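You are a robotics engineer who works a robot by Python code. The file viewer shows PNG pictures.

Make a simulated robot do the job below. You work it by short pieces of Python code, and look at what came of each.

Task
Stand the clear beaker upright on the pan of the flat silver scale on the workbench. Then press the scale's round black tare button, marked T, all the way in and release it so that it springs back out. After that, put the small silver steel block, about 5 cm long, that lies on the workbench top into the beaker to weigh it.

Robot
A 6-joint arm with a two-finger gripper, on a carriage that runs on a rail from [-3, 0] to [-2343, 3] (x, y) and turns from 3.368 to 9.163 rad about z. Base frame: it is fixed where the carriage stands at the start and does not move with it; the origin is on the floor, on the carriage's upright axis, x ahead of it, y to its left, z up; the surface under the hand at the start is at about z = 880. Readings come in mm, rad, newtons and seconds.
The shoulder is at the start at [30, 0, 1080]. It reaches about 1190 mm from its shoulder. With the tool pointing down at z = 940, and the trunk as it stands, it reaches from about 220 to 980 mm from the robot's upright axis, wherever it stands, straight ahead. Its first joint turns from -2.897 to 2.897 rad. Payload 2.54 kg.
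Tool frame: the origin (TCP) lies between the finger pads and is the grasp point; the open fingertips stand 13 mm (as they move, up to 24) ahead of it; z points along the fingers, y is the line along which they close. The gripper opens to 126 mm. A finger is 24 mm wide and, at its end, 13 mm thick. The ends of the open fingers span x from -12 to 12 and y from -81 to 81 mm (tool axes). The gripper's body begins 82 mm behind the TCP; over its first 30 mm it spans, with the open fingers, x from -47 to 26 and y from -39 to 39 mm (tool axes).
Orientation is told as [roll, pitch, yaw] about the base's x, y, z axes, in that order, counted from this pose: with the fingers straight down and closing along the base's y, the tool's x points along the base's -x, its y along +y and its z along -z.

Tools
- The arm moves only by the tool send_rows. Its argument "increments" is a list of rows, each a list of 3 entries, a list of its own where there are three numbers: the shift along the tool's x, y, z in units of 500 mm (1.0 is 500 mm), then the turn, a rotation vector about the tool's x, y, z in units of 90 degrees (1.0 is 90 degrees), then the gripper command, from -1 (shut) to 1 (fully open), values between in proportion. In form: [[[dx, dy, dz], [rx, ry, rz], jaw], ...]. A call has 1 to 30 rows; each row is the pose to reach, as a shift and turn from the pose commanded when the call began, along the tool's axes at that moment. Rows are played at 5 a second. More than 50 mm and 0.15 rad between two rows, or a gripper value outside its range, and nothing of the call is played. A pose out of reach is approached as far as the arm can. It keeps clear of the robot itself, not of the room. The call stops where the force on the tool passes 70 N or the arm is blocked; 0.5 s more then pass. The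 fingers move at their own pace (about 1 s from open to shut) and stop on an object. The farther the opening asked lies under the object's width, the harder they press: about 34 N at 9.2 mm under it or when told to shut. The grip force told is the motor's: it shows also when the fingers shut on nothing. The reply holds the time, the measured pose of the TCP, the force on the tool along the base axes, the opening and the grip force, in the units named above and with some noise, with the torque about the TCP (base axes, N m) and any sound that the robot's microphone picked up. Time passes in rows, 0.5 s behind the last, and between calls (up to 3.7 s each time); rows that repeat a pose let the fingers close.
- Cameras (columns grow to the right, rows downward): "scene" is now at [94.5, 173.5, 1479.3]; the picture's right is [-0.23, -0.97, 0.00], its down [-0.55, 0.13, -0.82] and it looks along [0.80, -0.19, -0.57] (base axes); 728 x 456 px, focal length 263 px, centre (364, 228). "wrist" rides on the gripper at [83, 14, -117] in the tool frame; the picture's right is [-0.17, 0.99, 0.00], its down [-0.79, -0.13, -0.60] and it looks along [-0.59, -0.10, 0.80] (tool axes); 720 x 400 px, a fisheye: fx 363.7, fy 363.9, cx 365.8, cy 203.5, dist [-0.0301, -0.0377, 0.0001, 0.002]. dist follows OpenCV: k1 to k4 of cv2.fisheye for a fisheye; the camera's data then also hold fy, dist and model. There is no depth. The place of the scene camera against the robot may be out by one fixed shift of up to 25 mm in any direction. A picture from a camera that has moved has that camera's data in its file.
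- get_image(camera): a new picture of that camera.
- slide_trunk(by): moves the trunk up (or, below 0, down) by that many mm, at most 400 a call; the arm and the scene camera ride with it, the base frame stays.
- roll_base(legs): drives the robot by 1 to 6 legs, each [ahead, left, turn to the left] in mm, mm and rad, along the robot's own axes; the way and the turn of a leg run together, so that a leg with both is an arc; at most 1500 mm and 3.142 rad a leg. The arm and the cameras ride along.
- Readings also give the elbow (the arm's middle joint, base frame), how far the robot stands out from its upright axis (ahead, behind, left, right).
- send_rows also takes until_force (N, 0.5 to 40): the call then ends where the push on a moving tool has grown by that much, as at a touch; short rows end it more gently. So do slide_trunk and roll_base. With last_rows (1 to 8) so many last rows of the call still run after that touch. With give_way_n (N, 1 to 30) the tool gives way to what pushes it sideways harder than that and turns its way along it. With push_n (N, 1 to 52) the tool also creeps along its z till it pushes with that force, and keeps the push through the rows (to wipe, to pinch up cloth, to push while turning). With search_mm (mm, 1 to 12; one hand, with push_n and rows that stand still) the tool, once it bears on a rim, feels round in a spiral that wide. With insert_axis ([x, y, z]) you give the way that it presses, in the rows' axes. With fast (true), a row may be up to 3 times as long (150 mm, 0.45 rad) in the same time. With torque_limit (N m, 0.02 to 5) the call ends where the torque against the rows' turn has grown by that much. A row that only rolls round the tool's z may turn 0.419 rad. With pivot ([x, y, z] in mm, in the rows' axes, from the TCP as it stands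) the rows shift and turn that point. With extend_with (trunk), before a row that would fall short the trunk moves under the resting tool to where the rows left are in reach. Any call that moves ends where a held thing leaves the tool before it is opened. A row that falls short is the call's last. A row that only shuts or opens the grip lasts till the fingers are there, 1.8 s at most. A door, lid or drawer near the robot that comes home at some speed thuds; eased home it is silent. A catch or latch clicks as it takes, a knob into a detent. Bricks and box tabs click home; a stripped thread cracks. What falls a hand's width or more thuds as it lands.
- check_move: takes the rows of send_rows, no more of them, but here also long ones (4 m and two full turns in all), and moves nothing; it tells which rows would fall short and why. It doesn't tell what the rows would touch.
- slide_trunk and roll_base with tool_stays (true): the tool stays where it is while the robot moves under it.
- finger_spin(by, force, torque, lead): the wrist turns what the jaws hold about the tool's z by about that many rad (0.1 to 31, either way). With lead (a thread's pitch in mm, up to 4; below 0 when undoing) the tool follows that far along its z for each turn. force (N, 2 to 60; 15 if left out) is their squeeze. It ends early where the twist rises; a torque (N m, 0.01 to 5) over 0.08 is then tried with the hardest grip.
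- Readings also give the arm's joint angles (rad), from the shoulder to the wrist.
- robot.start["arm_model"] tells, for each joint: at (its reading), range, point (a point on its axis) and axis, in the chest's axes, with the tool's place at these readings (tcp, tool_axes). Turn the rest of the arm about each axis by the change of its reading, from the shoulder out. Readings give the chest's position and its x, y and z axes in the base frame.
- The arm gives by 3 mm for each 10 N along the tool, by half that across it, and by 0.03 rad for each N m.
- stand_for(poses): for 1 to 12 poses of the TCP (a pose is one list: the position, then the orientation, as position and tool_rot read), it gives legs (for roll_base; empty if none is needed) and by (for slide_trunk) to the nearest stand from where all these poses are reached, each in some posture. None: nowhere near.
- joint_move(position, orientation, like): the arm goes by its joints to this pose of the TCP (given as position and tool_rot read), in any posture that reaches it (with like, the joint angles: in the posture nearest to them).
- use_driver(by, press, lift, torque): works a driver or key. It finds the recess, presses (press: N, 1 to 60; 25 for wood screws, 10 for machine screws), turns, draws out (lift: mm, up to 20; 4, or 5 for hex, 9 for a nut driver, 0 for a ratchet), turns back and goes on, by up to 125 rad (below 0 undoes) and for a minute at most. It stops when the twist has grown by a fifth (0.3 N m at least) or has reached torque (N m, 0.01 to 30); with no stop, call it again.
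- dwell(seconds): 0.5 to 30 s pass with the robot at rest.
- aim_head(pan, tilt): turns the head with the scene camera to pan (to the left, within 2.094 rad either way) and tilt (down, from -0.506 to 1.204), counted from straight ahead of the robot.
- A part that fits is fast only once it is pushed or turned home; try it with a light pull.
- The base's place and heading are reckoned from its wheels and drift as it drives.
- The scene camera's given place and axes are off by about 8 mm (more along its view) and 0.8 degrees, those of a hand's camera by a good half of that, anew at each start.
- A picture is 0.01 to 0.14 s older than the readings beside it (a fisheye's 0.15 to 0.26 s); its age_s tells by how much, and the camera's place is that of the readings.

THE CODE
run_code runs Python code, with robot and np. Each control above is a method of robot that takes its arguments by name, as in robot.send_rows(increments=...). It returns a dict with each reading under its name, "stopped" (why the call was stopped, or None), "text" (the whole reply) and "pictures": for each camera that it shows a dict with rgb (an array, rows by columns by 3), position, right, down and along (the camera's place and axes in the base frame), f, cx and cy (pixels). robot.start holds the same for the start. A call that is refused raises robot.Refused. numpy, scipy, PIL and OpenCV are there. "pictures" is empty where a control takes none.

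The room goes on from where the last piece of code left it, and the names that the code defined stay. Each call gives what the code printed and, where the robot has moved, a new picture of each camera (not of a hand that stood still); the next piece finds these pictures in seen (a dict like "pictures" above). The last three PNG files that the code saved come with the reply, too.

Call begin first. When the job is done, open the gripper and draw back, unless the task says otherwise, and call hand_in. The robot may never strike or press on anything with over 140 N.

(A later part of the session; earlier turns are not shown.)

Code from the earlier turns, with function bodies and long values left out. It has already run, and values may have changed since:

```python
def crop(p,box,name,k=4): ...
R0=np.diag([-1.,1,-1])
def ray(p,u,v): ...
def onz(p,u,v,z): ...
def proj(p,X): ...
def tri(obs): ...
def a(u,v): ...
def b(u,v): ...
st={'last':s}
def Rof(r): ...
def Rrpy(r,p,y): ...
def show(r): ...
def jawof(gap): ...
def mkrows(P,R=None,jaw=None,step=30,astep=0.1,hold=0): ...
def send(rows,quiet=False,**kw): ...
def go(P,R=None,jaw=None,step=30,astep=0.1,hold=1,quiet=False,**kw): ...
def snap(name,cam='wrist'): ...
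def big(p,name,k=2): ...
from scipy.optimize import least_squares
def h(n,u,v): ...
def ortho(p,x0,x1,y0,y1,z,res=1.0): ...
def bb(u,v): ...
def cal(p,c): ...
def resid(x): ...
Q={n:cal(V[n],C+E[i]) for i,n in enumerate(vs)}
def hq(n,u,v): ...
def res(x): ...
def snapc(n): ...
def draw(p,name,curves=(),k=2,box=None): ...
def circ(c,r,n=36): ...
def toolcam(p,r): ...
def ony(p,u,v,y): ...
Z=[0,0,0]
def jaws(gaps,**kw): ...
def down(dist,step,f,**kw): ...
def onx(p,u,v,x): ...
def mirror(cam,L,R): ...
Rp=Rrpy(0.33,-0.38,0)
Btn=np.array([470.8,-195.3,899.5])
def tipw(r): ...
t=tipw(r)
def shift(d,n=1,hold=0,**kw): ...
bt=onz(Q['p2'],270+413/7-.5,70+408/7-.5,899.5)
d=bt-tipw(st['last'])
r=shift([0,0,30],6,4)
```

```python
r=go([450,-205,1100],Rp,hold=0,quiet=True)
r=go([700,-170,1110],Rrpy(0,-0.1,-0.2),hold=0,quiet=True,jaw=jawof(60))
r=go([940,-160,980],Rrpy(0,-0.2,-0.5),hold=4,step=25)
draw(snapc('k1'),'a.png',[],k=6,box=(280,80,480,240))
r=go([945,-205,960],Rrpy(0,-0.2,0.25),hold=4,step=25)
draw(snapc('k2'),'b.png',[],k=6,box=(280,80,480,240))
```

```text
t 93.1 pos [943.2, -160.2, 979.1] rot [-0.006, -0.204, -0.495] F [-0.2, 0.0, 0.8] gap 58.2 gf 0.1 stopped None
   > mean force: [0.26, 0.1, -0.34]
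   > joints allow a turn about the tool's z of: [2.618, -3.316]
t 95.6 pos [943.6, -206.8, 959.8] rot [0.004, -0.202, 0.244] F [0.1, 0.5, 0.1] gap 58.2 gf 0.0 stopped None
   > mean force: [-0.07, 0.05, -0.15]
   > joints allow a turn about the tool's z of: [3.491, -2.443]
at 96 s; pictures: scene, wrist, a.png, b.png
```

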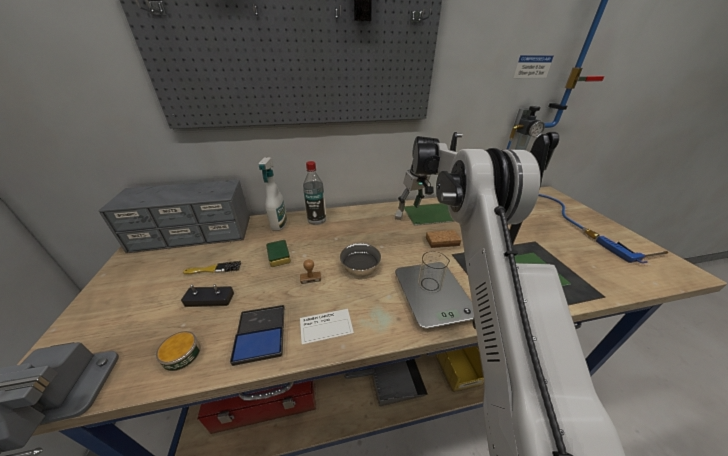

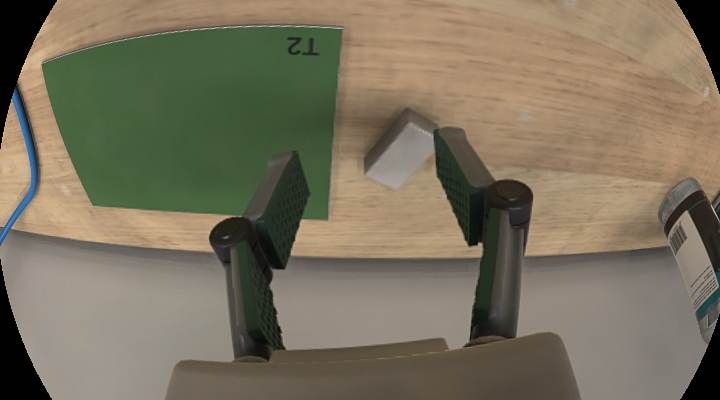

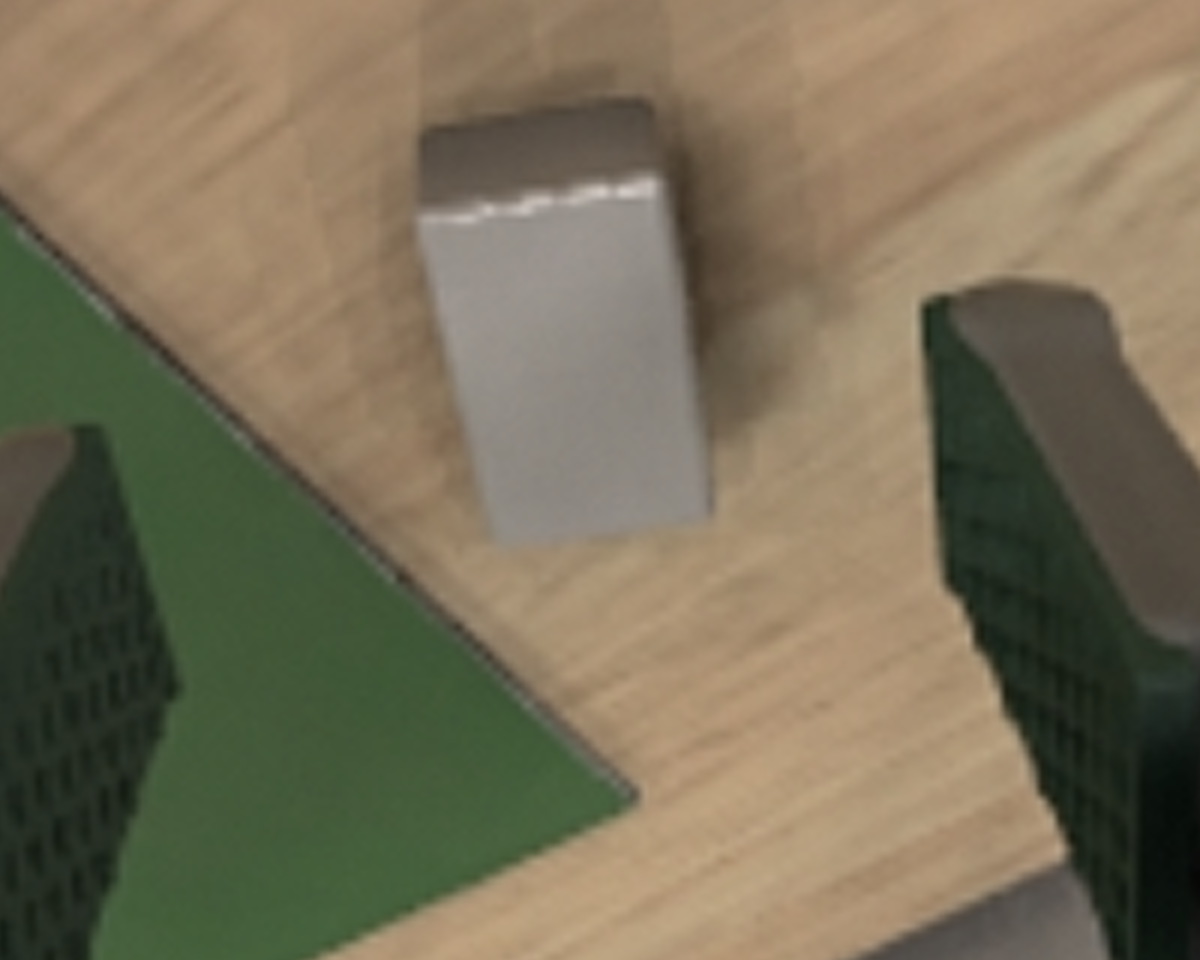

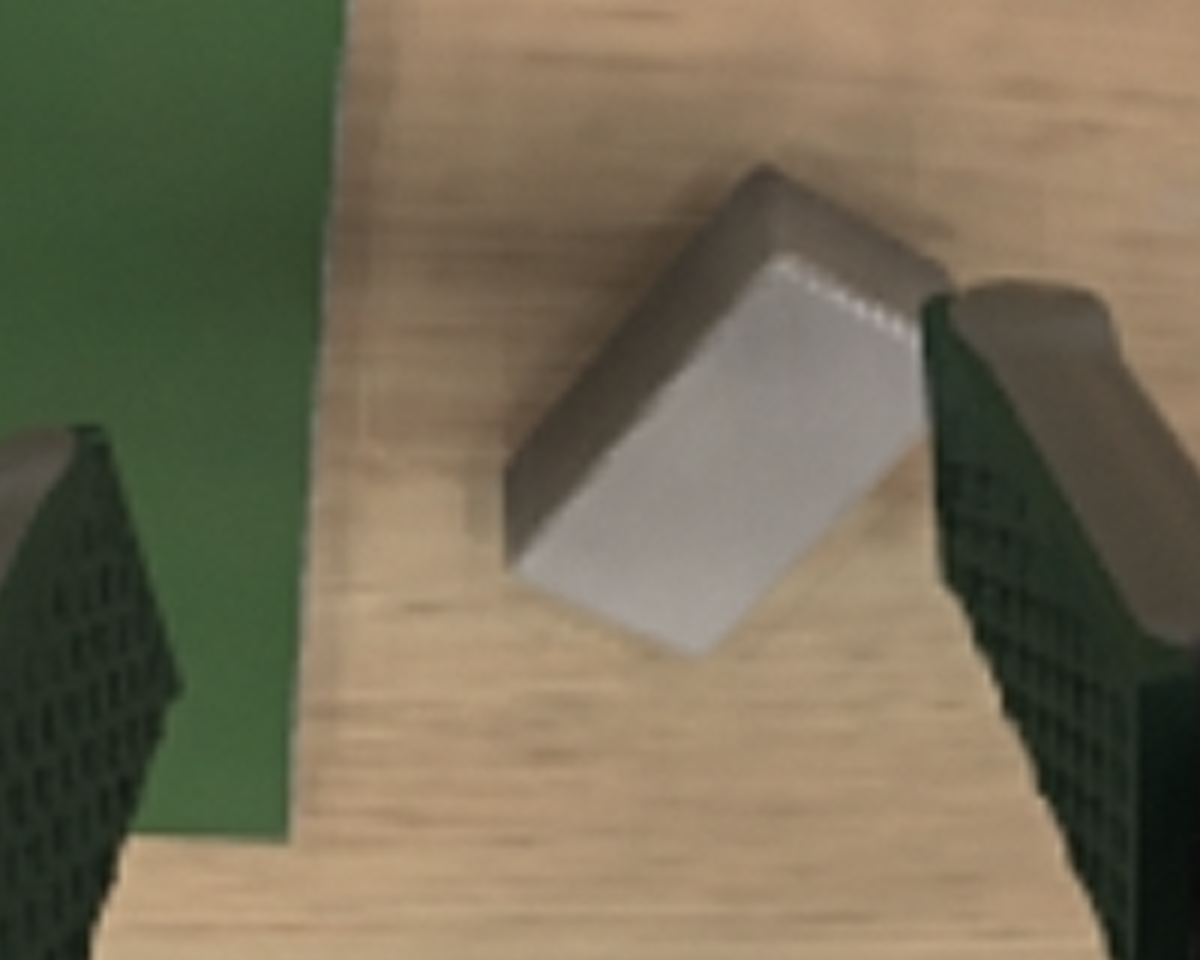

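```python
def c6(n,u,v): return (n,280+(u+.5)/6-.5,80+(v+.5)/6-.5)
obs=[(c6('k1',418,215),(-1,-1,1)),(c6('k1',664,177),(-1,1,1)),(c6('k1',714,518),(1,1,1)),(c6('k1',495,552),(1,-1,1)),(c6('k1',421,130),(-1,-1,0)),(c6('k1',652,95),(-1,1,0)),
(c6('k2',783,250),(-1,-1,1)),(c6('k2',507,570),(1,-1,1)),(c6('k2',701,661),(1,1,1)),(c6('k2',765,162),(-1,-1,0)),(c6('k2',503,468),(1,-1,0)),(c6('k2',946,264),(-1,1,0))]
def corner(x,sg):
    cx,cy,th,L,W,H=x[:6];e=np.array([np.cos(th),np.sin(th),0]);n=np.array([-e[1],e[0],0])
    return np.array([cx,cy,880+H*sg[2]])+e*L/2*sg[0]+n*W/2*sg[1]
def rs(x):
    o=[]
    for (n,u,v),sg in obs:
        o+=list(proj(Q[n],corner(x,sg)+(np.r_[x[6:8],0]*(1 if n=='k1' else -1)))[0]-[u,v])
    return o
f=least_squares(rs,[980,-178,-.5,45,25,18,0,0]);print(f.x,f.x[2],np.array(f.fun));BK=f.x
th=BK[2]
print(robot.stand_for(poses=[[963,-168,908,0,-0.66,float(th)],[850,-30,920,0,0.91,-1.57]]))
```

```text
[ 979.8 -180.2   -0.5   46.9   24.6   16.3   -0.7    0.6] -0.4953242677705273 [ 0.1 -0.1 -0.2  0.1 -0.1  0.5  0.6 -0.3 -0.2 -0.1 -0.3 -0.1  0.1  0.5
  0.   0.1 -0.2 -0.7 -0.6 -0.6 -0.1 -0.1  0.9  0.8]
{'stopped': None, 'text': 'legs: []\nby: 0.0', 'legs': [], 'by': 0.0, 'pictures': {}}
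at 96 s; pictures: scene, wrist
```

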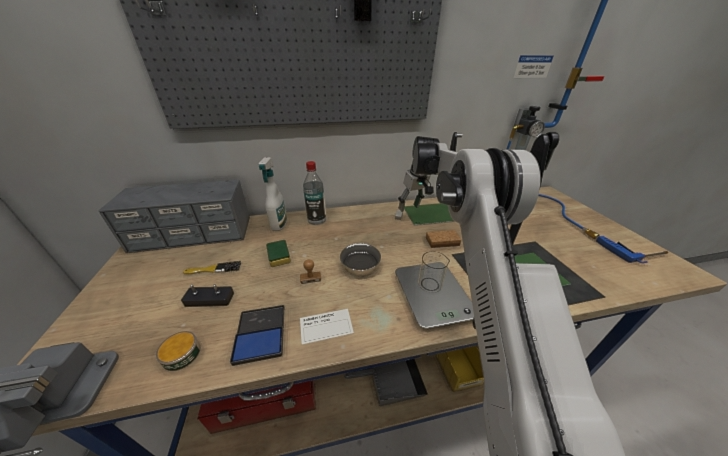

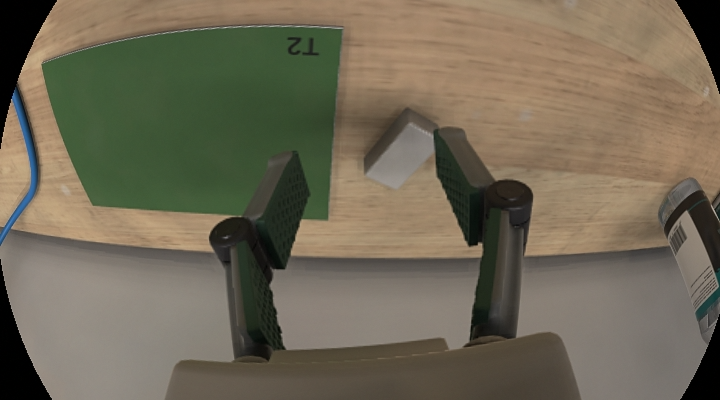

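```python
a1=0.65
Rg=Rrpy(0,-a1,th);tip=np.array([0,0,22.5])
e=np.array([np.cos(th),np.sin(th),0]);nn=np.array([-e[1],e[0],0])
Bc=np.array([BK[0],BK[1],890.0])
def tw(r=None):
    r=r or st['last'];return np.array(r['position'])+Rof(r)@tip
r=go(Bc+[0,0,70]-Rg@tip,Rg,jaw=jawof(44),hold=2,step=20,quiet=True)
r=go(Bc+[0,0,28]-Rg@tip,Rg,hold=4,step=10);print(tw())
def boxpts(x):
    cs=[corner(x,(i,j,k)) for i in(-1,1) for j in (-1,1) for k in (0,1)];return np.array(cs)
def edgepts(r,g,dz):
    R=Rof(r);return np.array([np.array(r['position'])+R@np.array([x,y*g/2,22.5])-[0,0,dz] for x in np.linspace(-12,12,7) for y in(-1,1)])
draw(snapc('k3'),'a.png',[boxpts(BK),edgepts(r,r['finger_gap'],0),edgepts(r,25,tw()[2]-890)],k=6,box=(280,60,480,220))
```

```text
t 99.9 pos [967.4, -174.2, 935.1] rot [-0.003, -0.647, -0.494] F [-0.2, 0.4, 0.2] gap 42.2 gf 0.1 stopped None
   > mean force: [-0.02, -0.11, -0.35]
   > joints allow a turn about the tool's z of: [2.443, -3.316]
[ 979.3 -180.7  917.1]
at 100 s; pictures: scene, wrist, a.png
```

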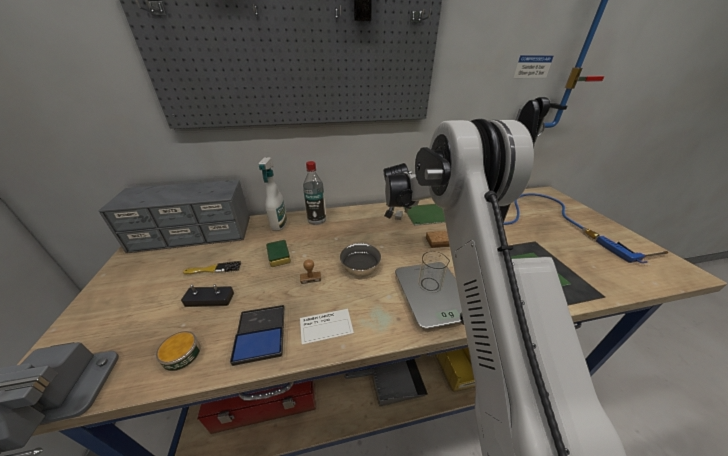

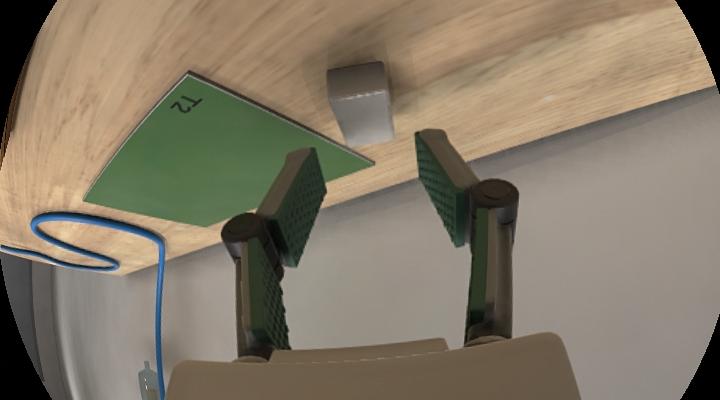

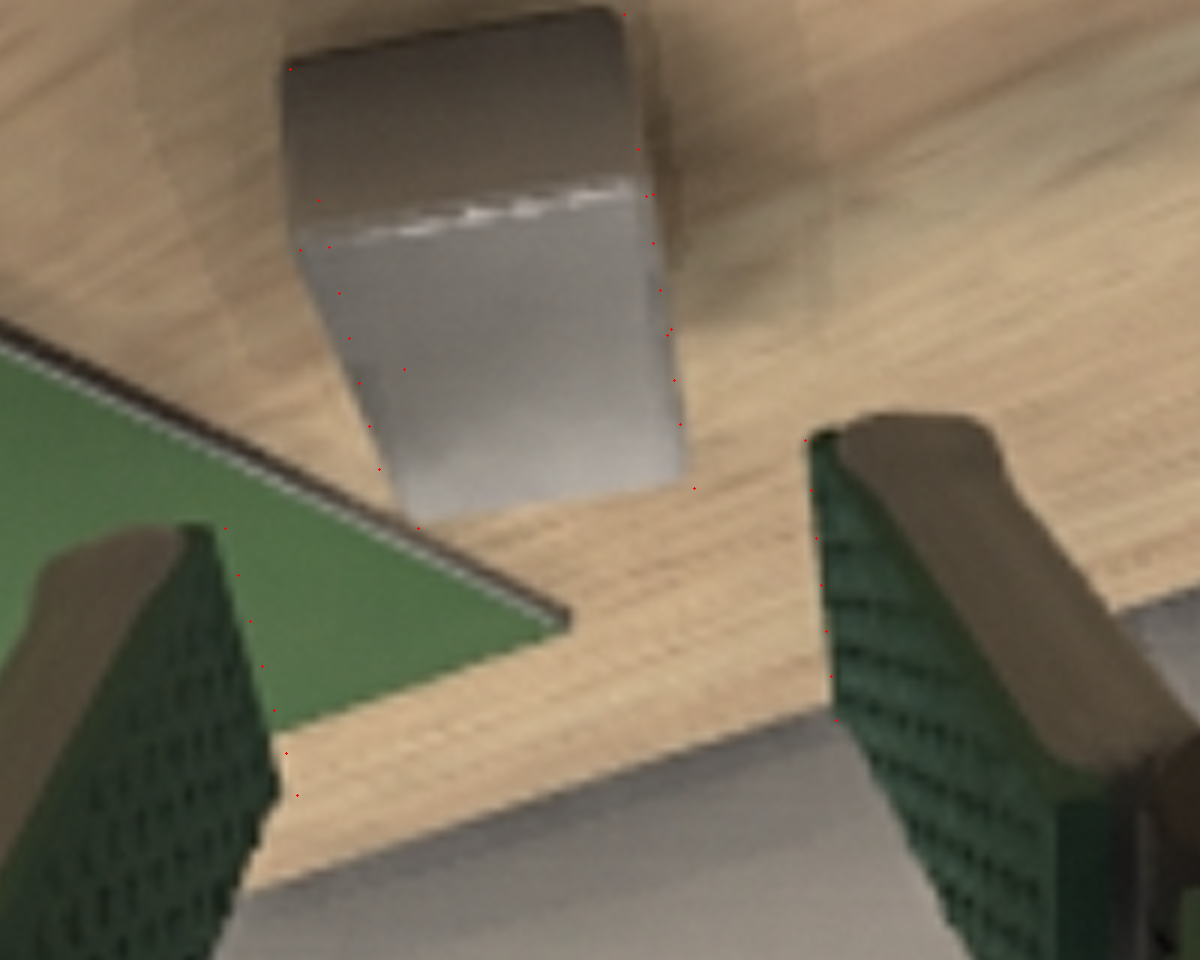

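```python
d=Bc-tw();print(d)
r=shift(d,14,2,until_force=3)
print(tw())
draw(snapc('k4'),'a.png',[boxpts(BK)],k=6,box=(280,80,480,240))
```

```text
[  0.5   0.5 -27.1]
t 103.3 pos [966.3, -173.1, 906.9] rot [-0.003, -0.647, -0.494] F [0.3, 0.1, 0.5] gap 42.2 gf 0.6 stopped None
   > mean force: [-0.05, -0.01, 0.09]
   > joints allow a turn about the tool's z of: [2.443, -3.316]
[ 978.2 -179.6  888.9]
at 103 s; pictures: scene, wrist, a.png
```

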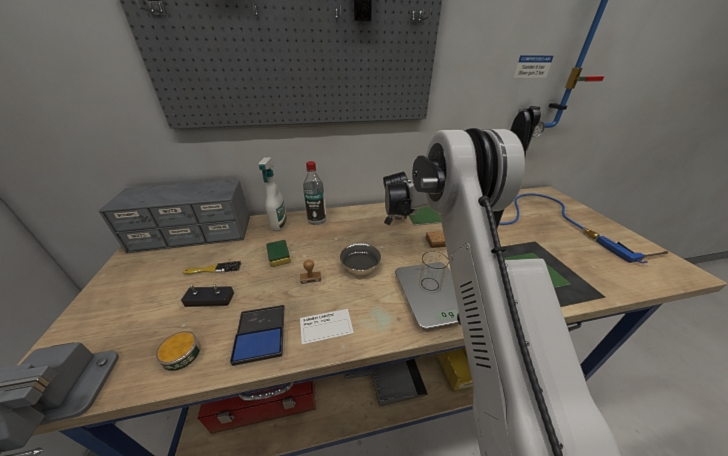

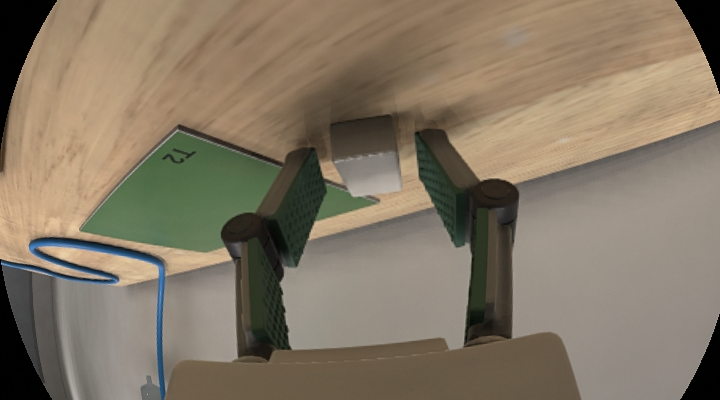

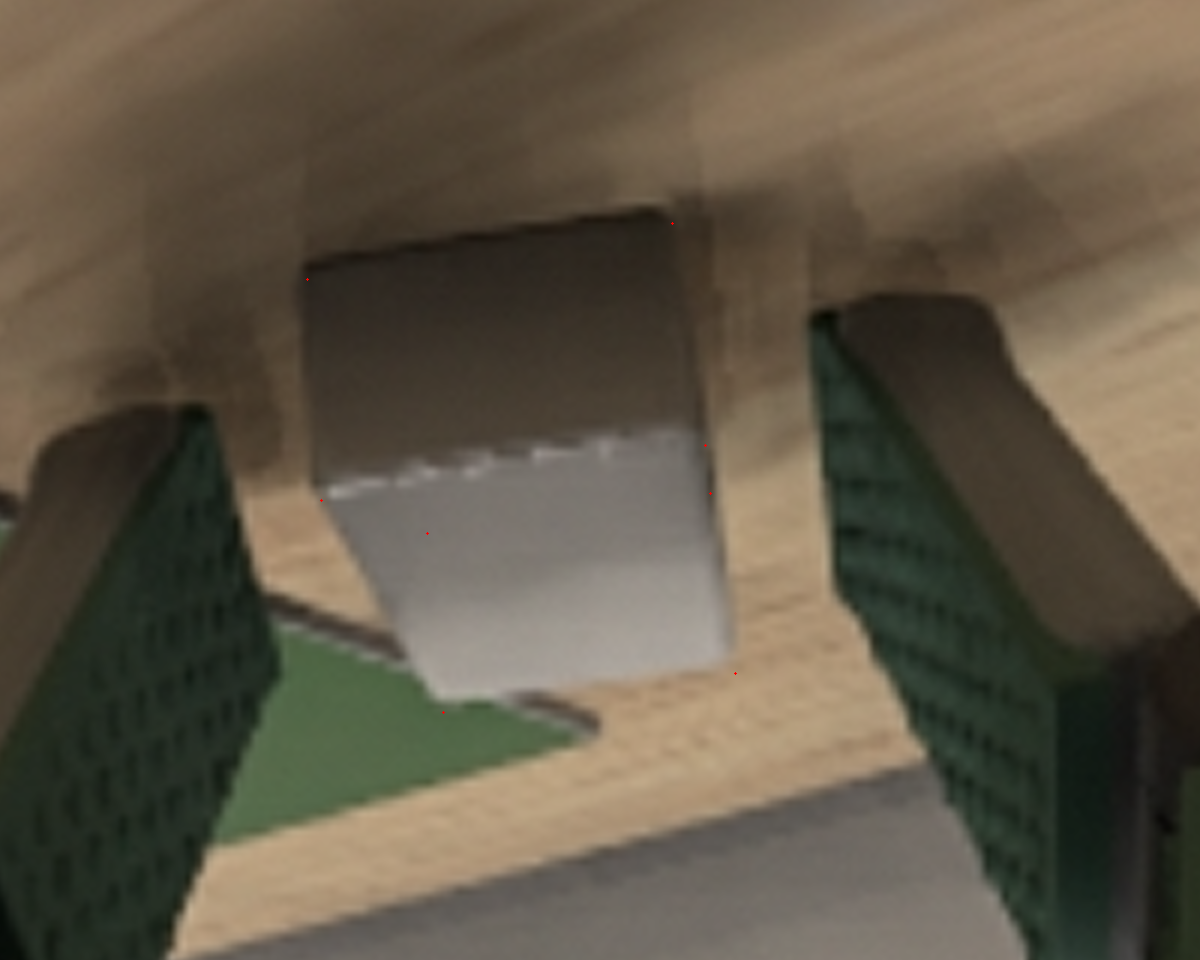

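```python
r=jaws([36,30,26,22,18,16,16,16])
Gr=r
draw(snapc('k5'),'a.png',[],k=6,box=(280,80,480,240))
r=shift([0,0,40],8,4)
draw(snapc('k6'),'b.png',[],k=6,box=(280,80,480,240))
```

```text
t 105.9 pos [966.3, -173.1, 906.9] rot [-0.003, -0.647, -0.494] F [-0.1, 0.1, -0.2] gap 25.2 gf 32.7 stopped None
   > mean force: [0.05, 0.04, 0.03]
   > joints allow a turn about the tool's z of: [2.443, -3.316]
t 108.4 pos [966.8, -173.3, 947.8] rot [-0.003, -0.647, -0.494] F [-0.4, 0.0, -2.1] gap 25.2 gf 33.2 stopped None
   > mean force: [-0.45, -0.16, -1.55]
   > joints allow a turn about the tool's z of: [2.443, -3.316]
at 108 s; pictures: scene, wrist, a.png, b.png
```

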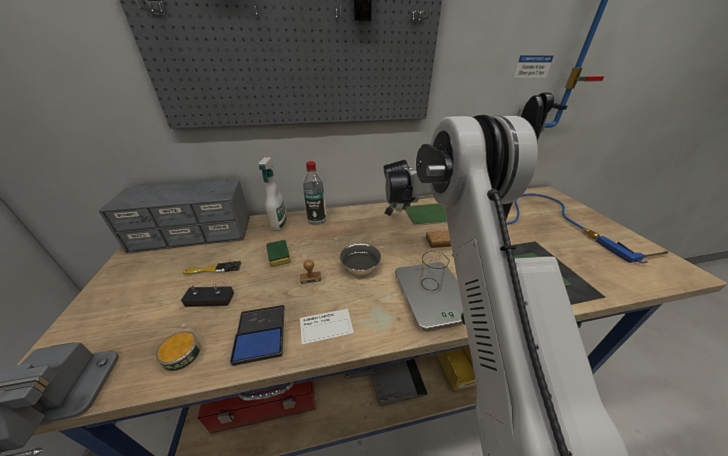

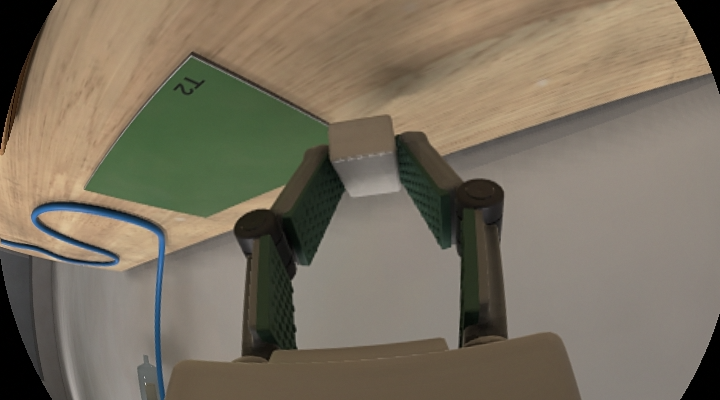

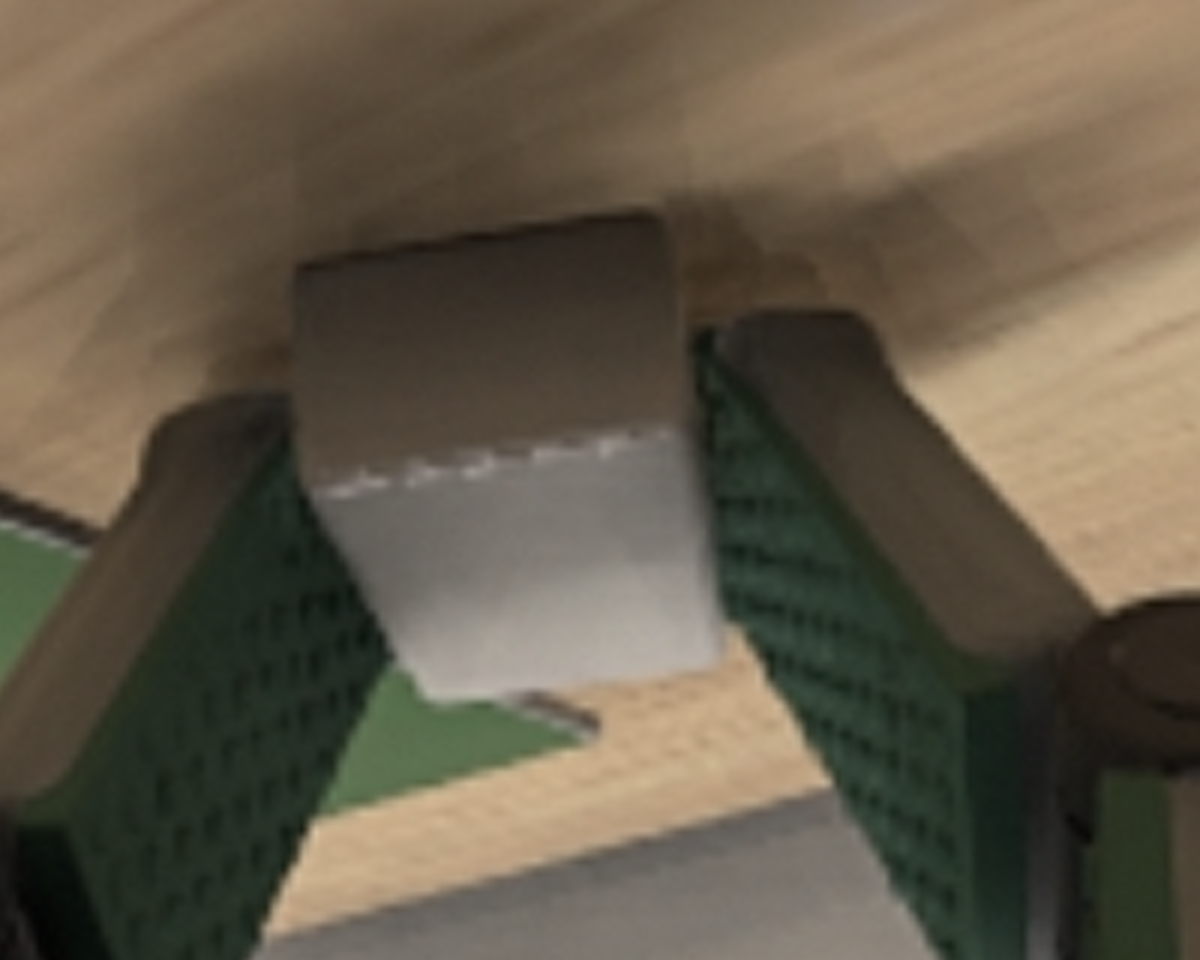

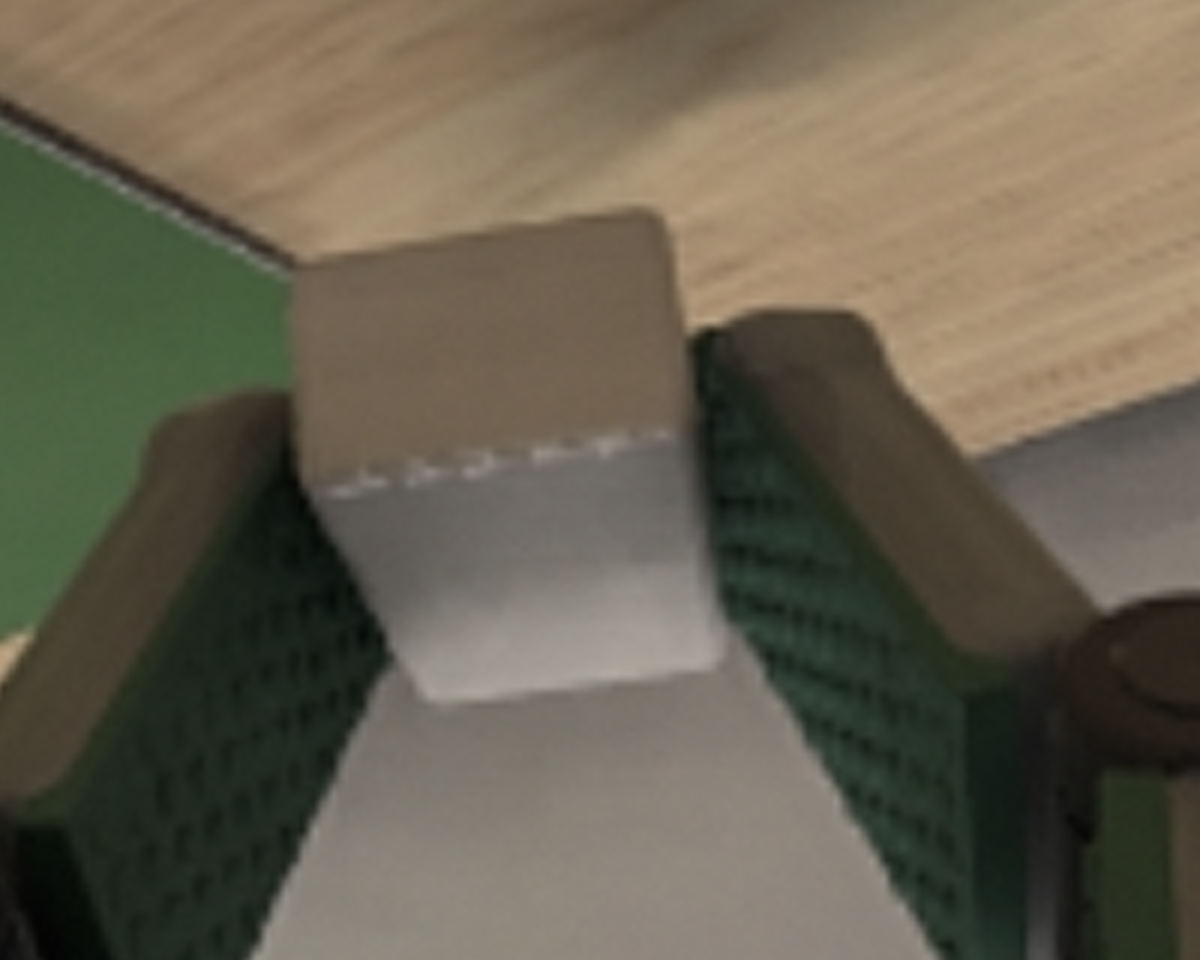

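```python
def chk(rows): print(robot.check_move(increments=[[[float(x) for x in a],[float(x) for x in b],float(c)] for a,b,c in rows])['text'])
Rs=Rrpy(0,np.pi/2-0.647,-np.pi/2)
Sp=np.array([850,-50,903.5])
r=go([860,-70,1000],Rrpy(0,0,-1.0),step=20,astep=0.08,hold=0)
rows=mkrows(Sp+[0,0,50]-Rs@tip,Rs,step=20,astep=0.07,hold=3);chk(rows)
chk(mkrows(Sp-Rs@tip,Rs))
```

```text
t 111.2 pos [860.4, -71.2, 999.7] rot [0.003, -0.006, -1.001] F [-0.3, -0.5, -2.3] gap 25.2 gf 31.5 stopped None
   > joints allow a turn about the tool's z of: [2.094, -3.84]
every row is in reach
every row is in reach
at 111 s; pictures: scene, wrist
```

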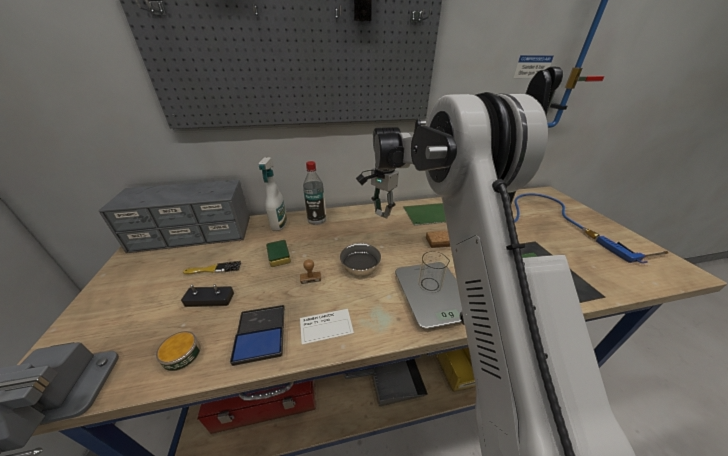

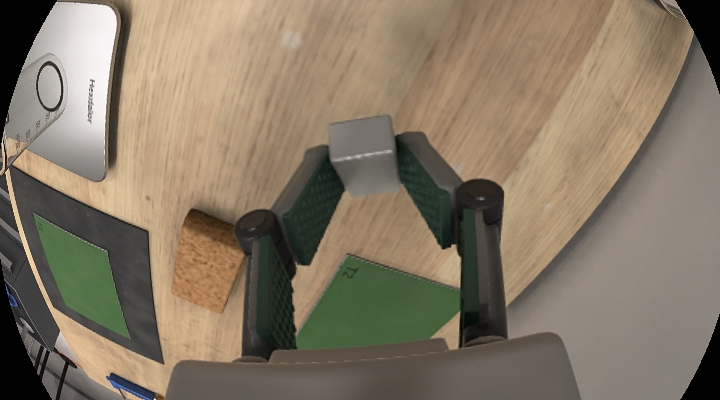

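```python
r=send(rows);print(r['joint angles'],r['elbow'],tw())
r=go(Sp+[0,0,14]-Rs@tip,Rs,step=8,hold=3);print(tw())
draw(snapc('k7'),'a.png',[],k=6,box=(280,80,480,240))
crop(snap('s','scene'),(340,160,470,260),'b.png',8)
```

```text
t 115.3 pos [849.3, -67.4, 967.8] rot [-0.007, 0.929, -1.57] F [-0.1, -0.2, -1.4] gap 25.2 gf 31.9 stopped None
   > mean force: [0.21, 0.18, -1.41]
   > joints allow a turn about the tool's z of: [1.571, -4.363]
[0.302, 1.07, 0.0, 2.039, 0.906, 1.82, 1.386] [408.0, -119.2, 1293.8] [849.1 -49.4 954.3]
t 116.9 pos [850.0, -67.5, 930.9] rot [0.006, 0.924, -1.569] F [0.4, -0.4, -1.8] gap 25.2 gf 32.7 stopped None
   > mean force: [-0.15, -0.36, -1.64]
   > joints allow a turn about the tool's z of: [1.571, -4.363]
[850.1 -49.5 917.3]
at 117 s; pictures: scene, wrist, a.png, b.png
```

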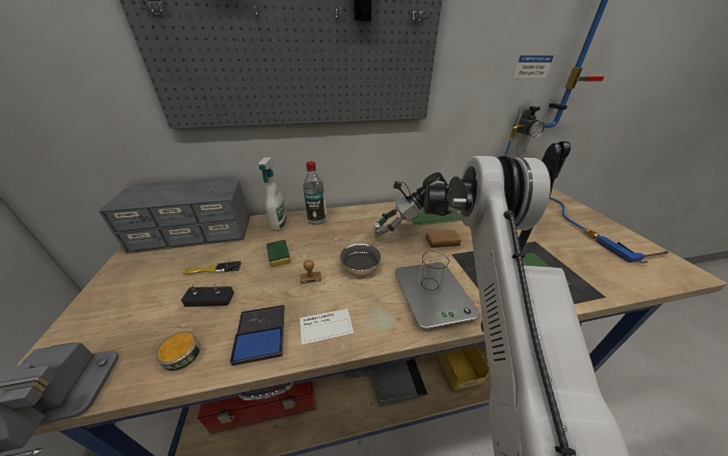

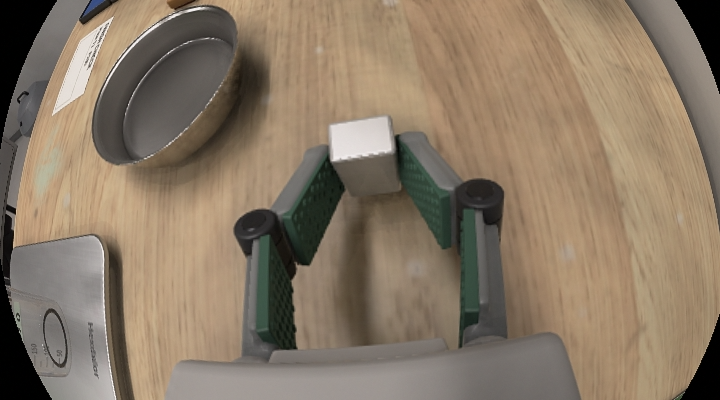

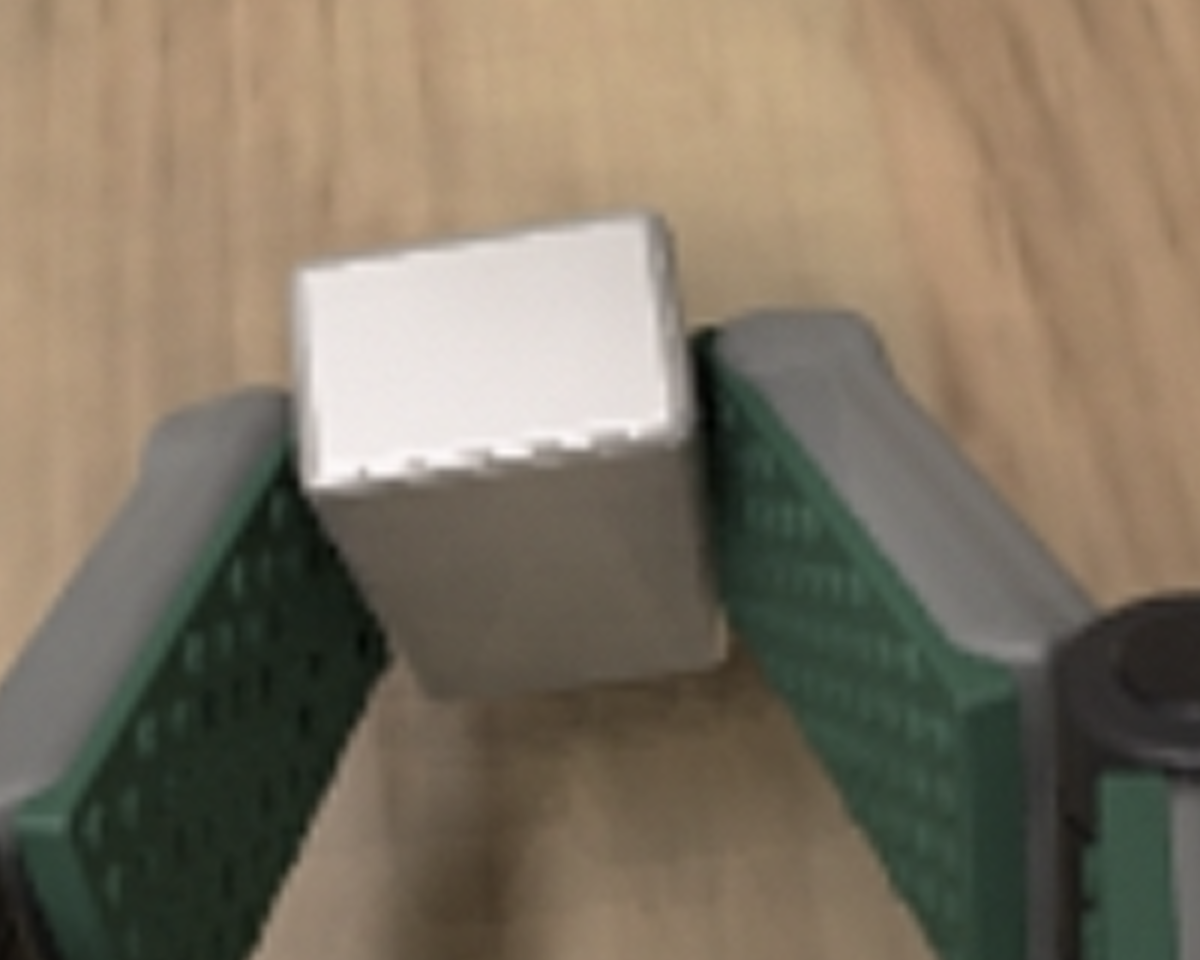

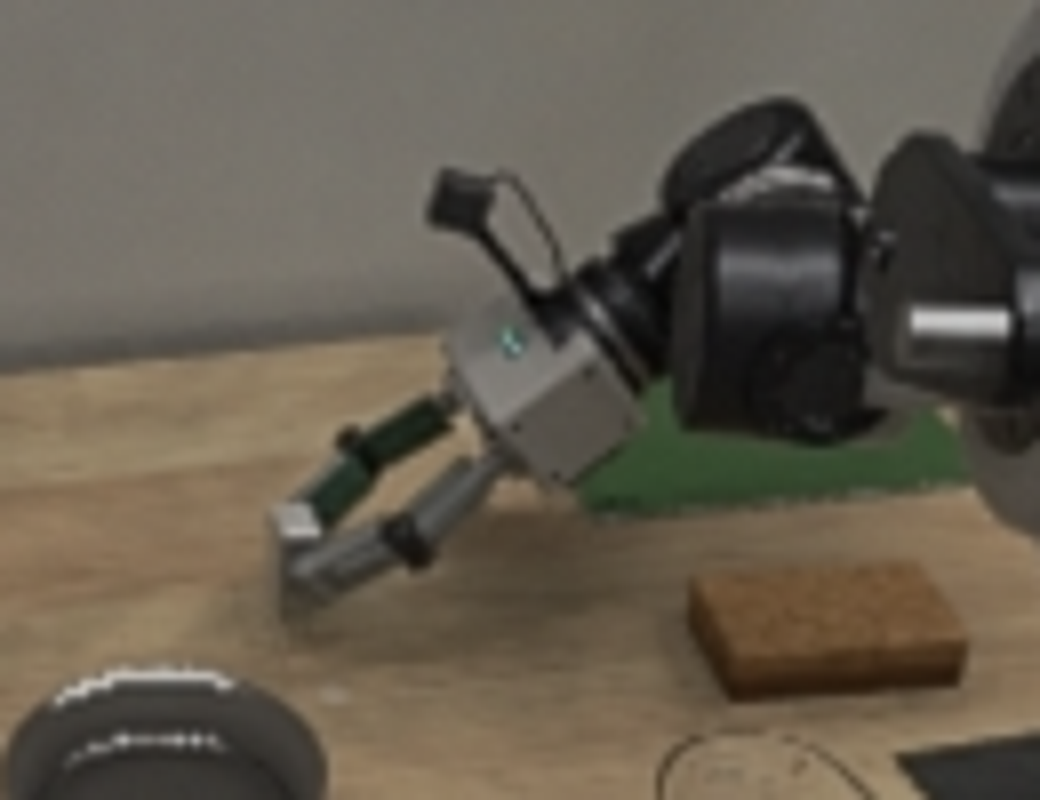

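```python
r=down(18,0.75,3.0)
r=robot.dwell(seconds=0.8);st['last']=r;show(r);print(tw())
```

```text
t 121.5 pos [850.3, -67.8, 916.9] rot [0.003, 0.927, -1.57] F [-1.2, -0.6, -0.3] gap 25.2 gf 31.9 stopped stopped in row 20: the force on the tool changed by as much as was asked; the commanded pose now lies on the row's line, as far along as the tool got
   > joints allow a turn about the tool's z of: [1.571, -4.363]
   > stopped in row 20: the force on the tool changed by as much as was asked; the commanded pose now lies on the row's line, as far along as the tool got
t 122.3 pos [850.4, -67.8, 916.9] rot [0.003, 0.927, -1.568] F [-0.8, 0.5, -0.8] gap 25.2 gf 32.6 stopped None
   > mean force: [-0.63, -0.03, -0.14]
[850.4 -49.8 903.4]
at 122 s; pictures: scene, wrist
```

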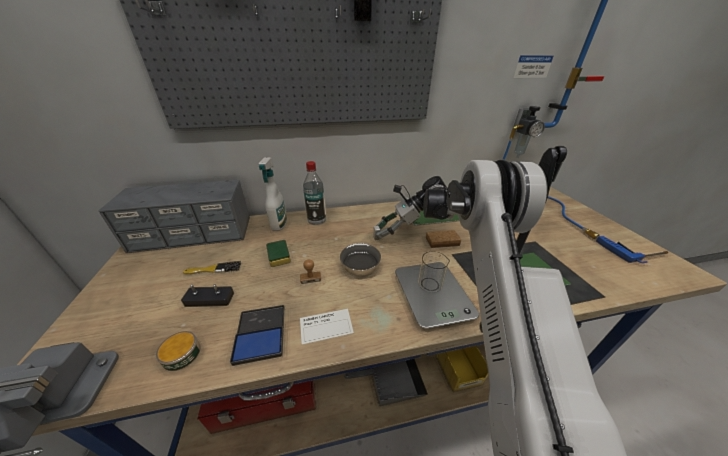

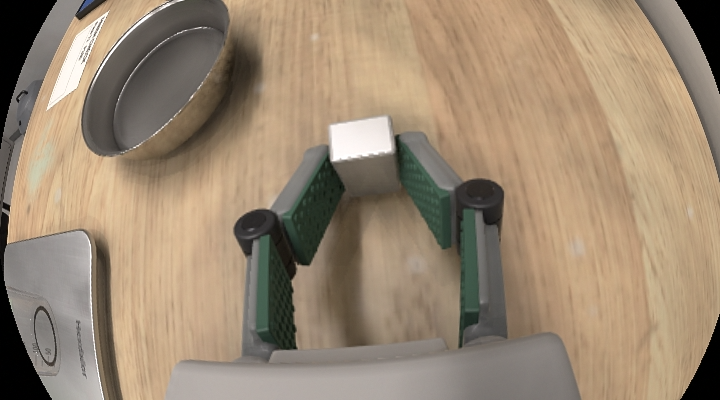

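```python
r=jaws([20,24,28,32,38,46,50,50])
draw(snapc('k8'),'a.png',[],k=6,box=(280,80,480,240))
r=shift([0,-25,75],8,1)
r=go([850,-55,1010],Rrpy(0,0,-0.8),step=20,astep=0.1,hold=0,quiet=True)
r=go([850,-50,975],R0,jaw=jawof(36),step=20,astep=0.1,hold=4)
draw(snapc('k9'),'b.png',[],k=6,box=(280,40,480,200))
```

```text
t 124.5 pos [849.8, -68.4, 917.5] rot [0.001, 0.924, -1.57] F [-1.1, 0.4, 0.3] gap 48.8 gf 0.1 stopped None
   > mean force: [-0.05, -0.03, 0.2]
   > joints allow a turn about the tool's z of: [1.571, -4.363]
t 126.5 pos [850.9, -92.7, 991.7] rot [0.001, 0.924, -1.57] F [-0.3, -0.7, -0.2] gap 48.8 gf 0.1 stopped None
   > joints allow a turn about the tool's z of: [1.571, -4.363]
t 132.1 pos [848.7, -52.3, 974.2] rot [0.0, -0.006, -0.002] F [-0.1, 0.0, 1.1] gap 34.7 gf 0.0 stopped None
   > mean force: [0.0, 0.01, -0.08]
   > joints allow a turn about the tool's z of: [2.967, -2.793]
at 132 s; pictures: scene, wrist, a.png, b.png
```

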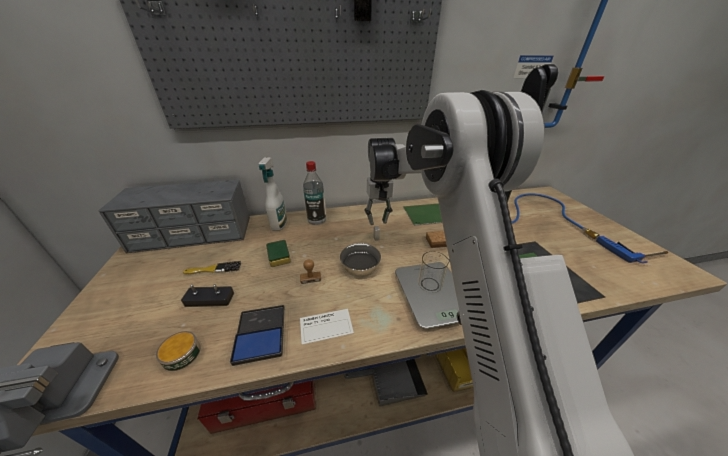

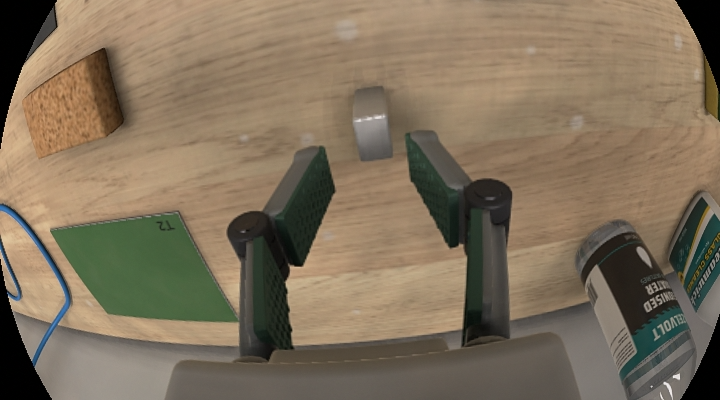

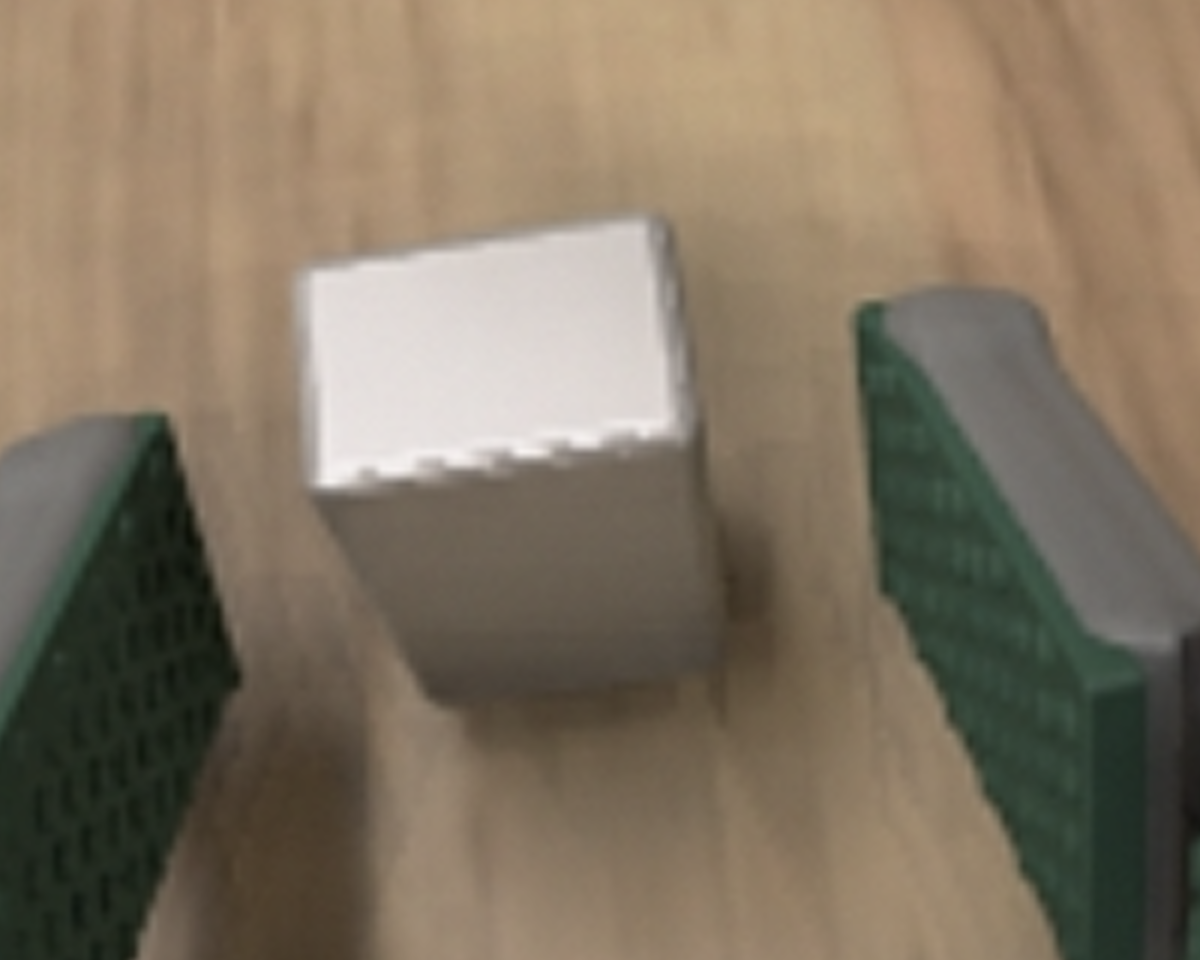

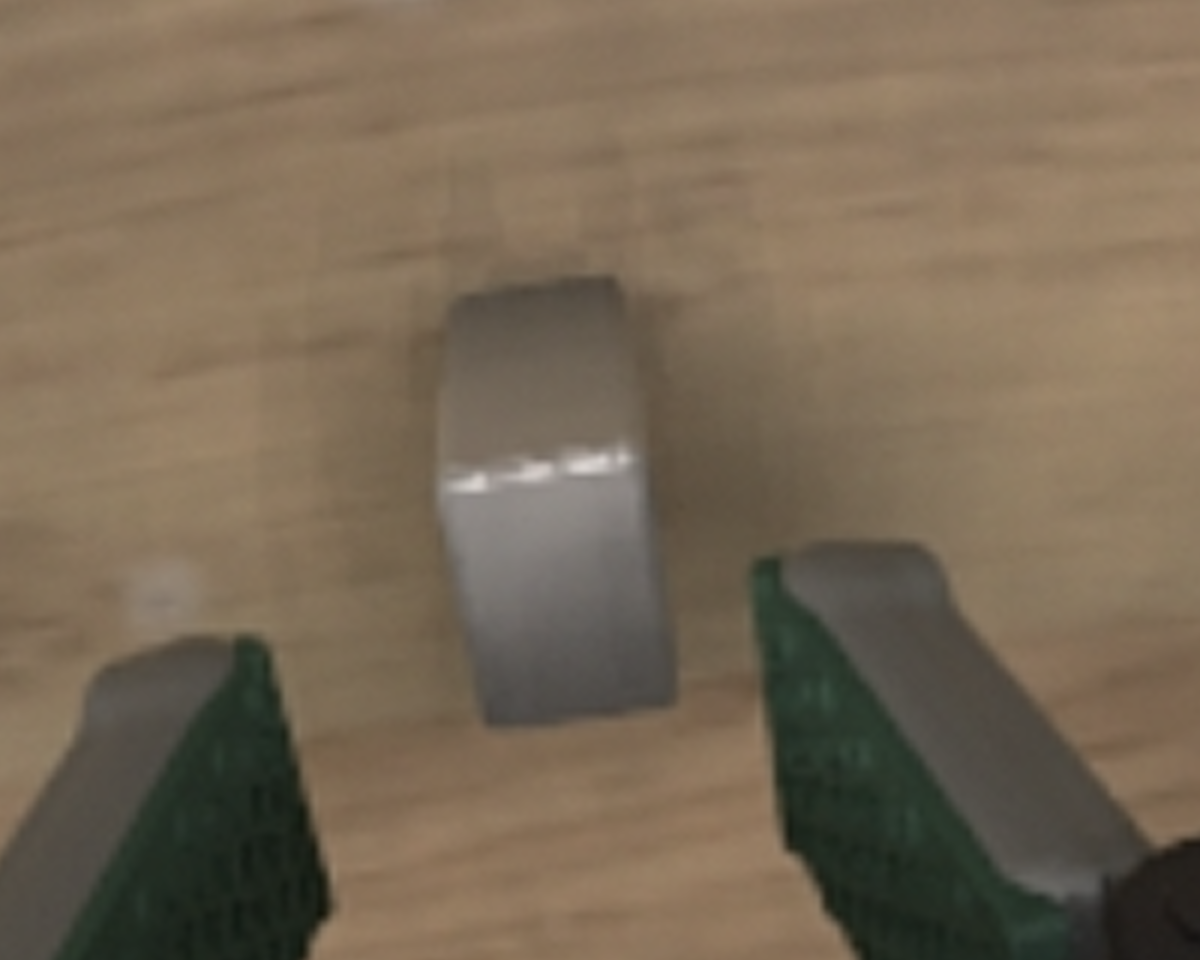

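```python
def c6b(n,u,v): return (n,280+(u+.5)/6-.5,40+(v+.5)/6-.5)
obs=[(c6b('k9',437,485),(-1,-1,1)),(c6b('k9',643,450),(-1,1,1)),(c6b('k9',679,705),(1,1,1)),(c6b('k9',484,730),(1,-1,1)),(c6b('k9',450,298),(-1,-1,0)),(c6b('k9',617,272),(-1,1,0))]
def rs(x):
    o=[]
    for (n,u,v),sg in obs: o+=list(proj(Q[n],corner(x,sg))[0]-[u,v])
    return o
f=least_squares(rs,[850,-50,0,25,16,47]);print(f.x,f.x[2],np.array(f.fun));B2=f.x
d=np.array([B2[0],B2[1],927-9])-tw();print(d)
r=shift([d[0],d[1],d[2]+15],5,2)
print(tw())
draw(snapc('k10'),'a.png',[boxpts(B2),edgepts(r,16.5,tw()[2]-927)],k=6,box=(280,60,480,220))
```

```text
[849.9 -49.   -0.   23.8  17.   47.1] -0.004469837553444965 [-0.3 -0.4 -0.1  0.4  0.1 -0.2  0.1  0.2  0.1 -0.1  0.1  0.1]
[  1.    3.3 -33.7]
t 133.6 pos [851.0, -47.2, 957.1] rot [0.0, -0.006, -0.004] F [-0.5, 0.2, -0.4] gap 34.4 gf 0.0 stopped None
   > mean force: [0.32, 0.25, 0.44]
   > joints allow a turn about the tool's z of: [2.967, -2.793]
[851.1 -47.2 934.6]
at 134 s; pictures: scene, wrist, a.png
```

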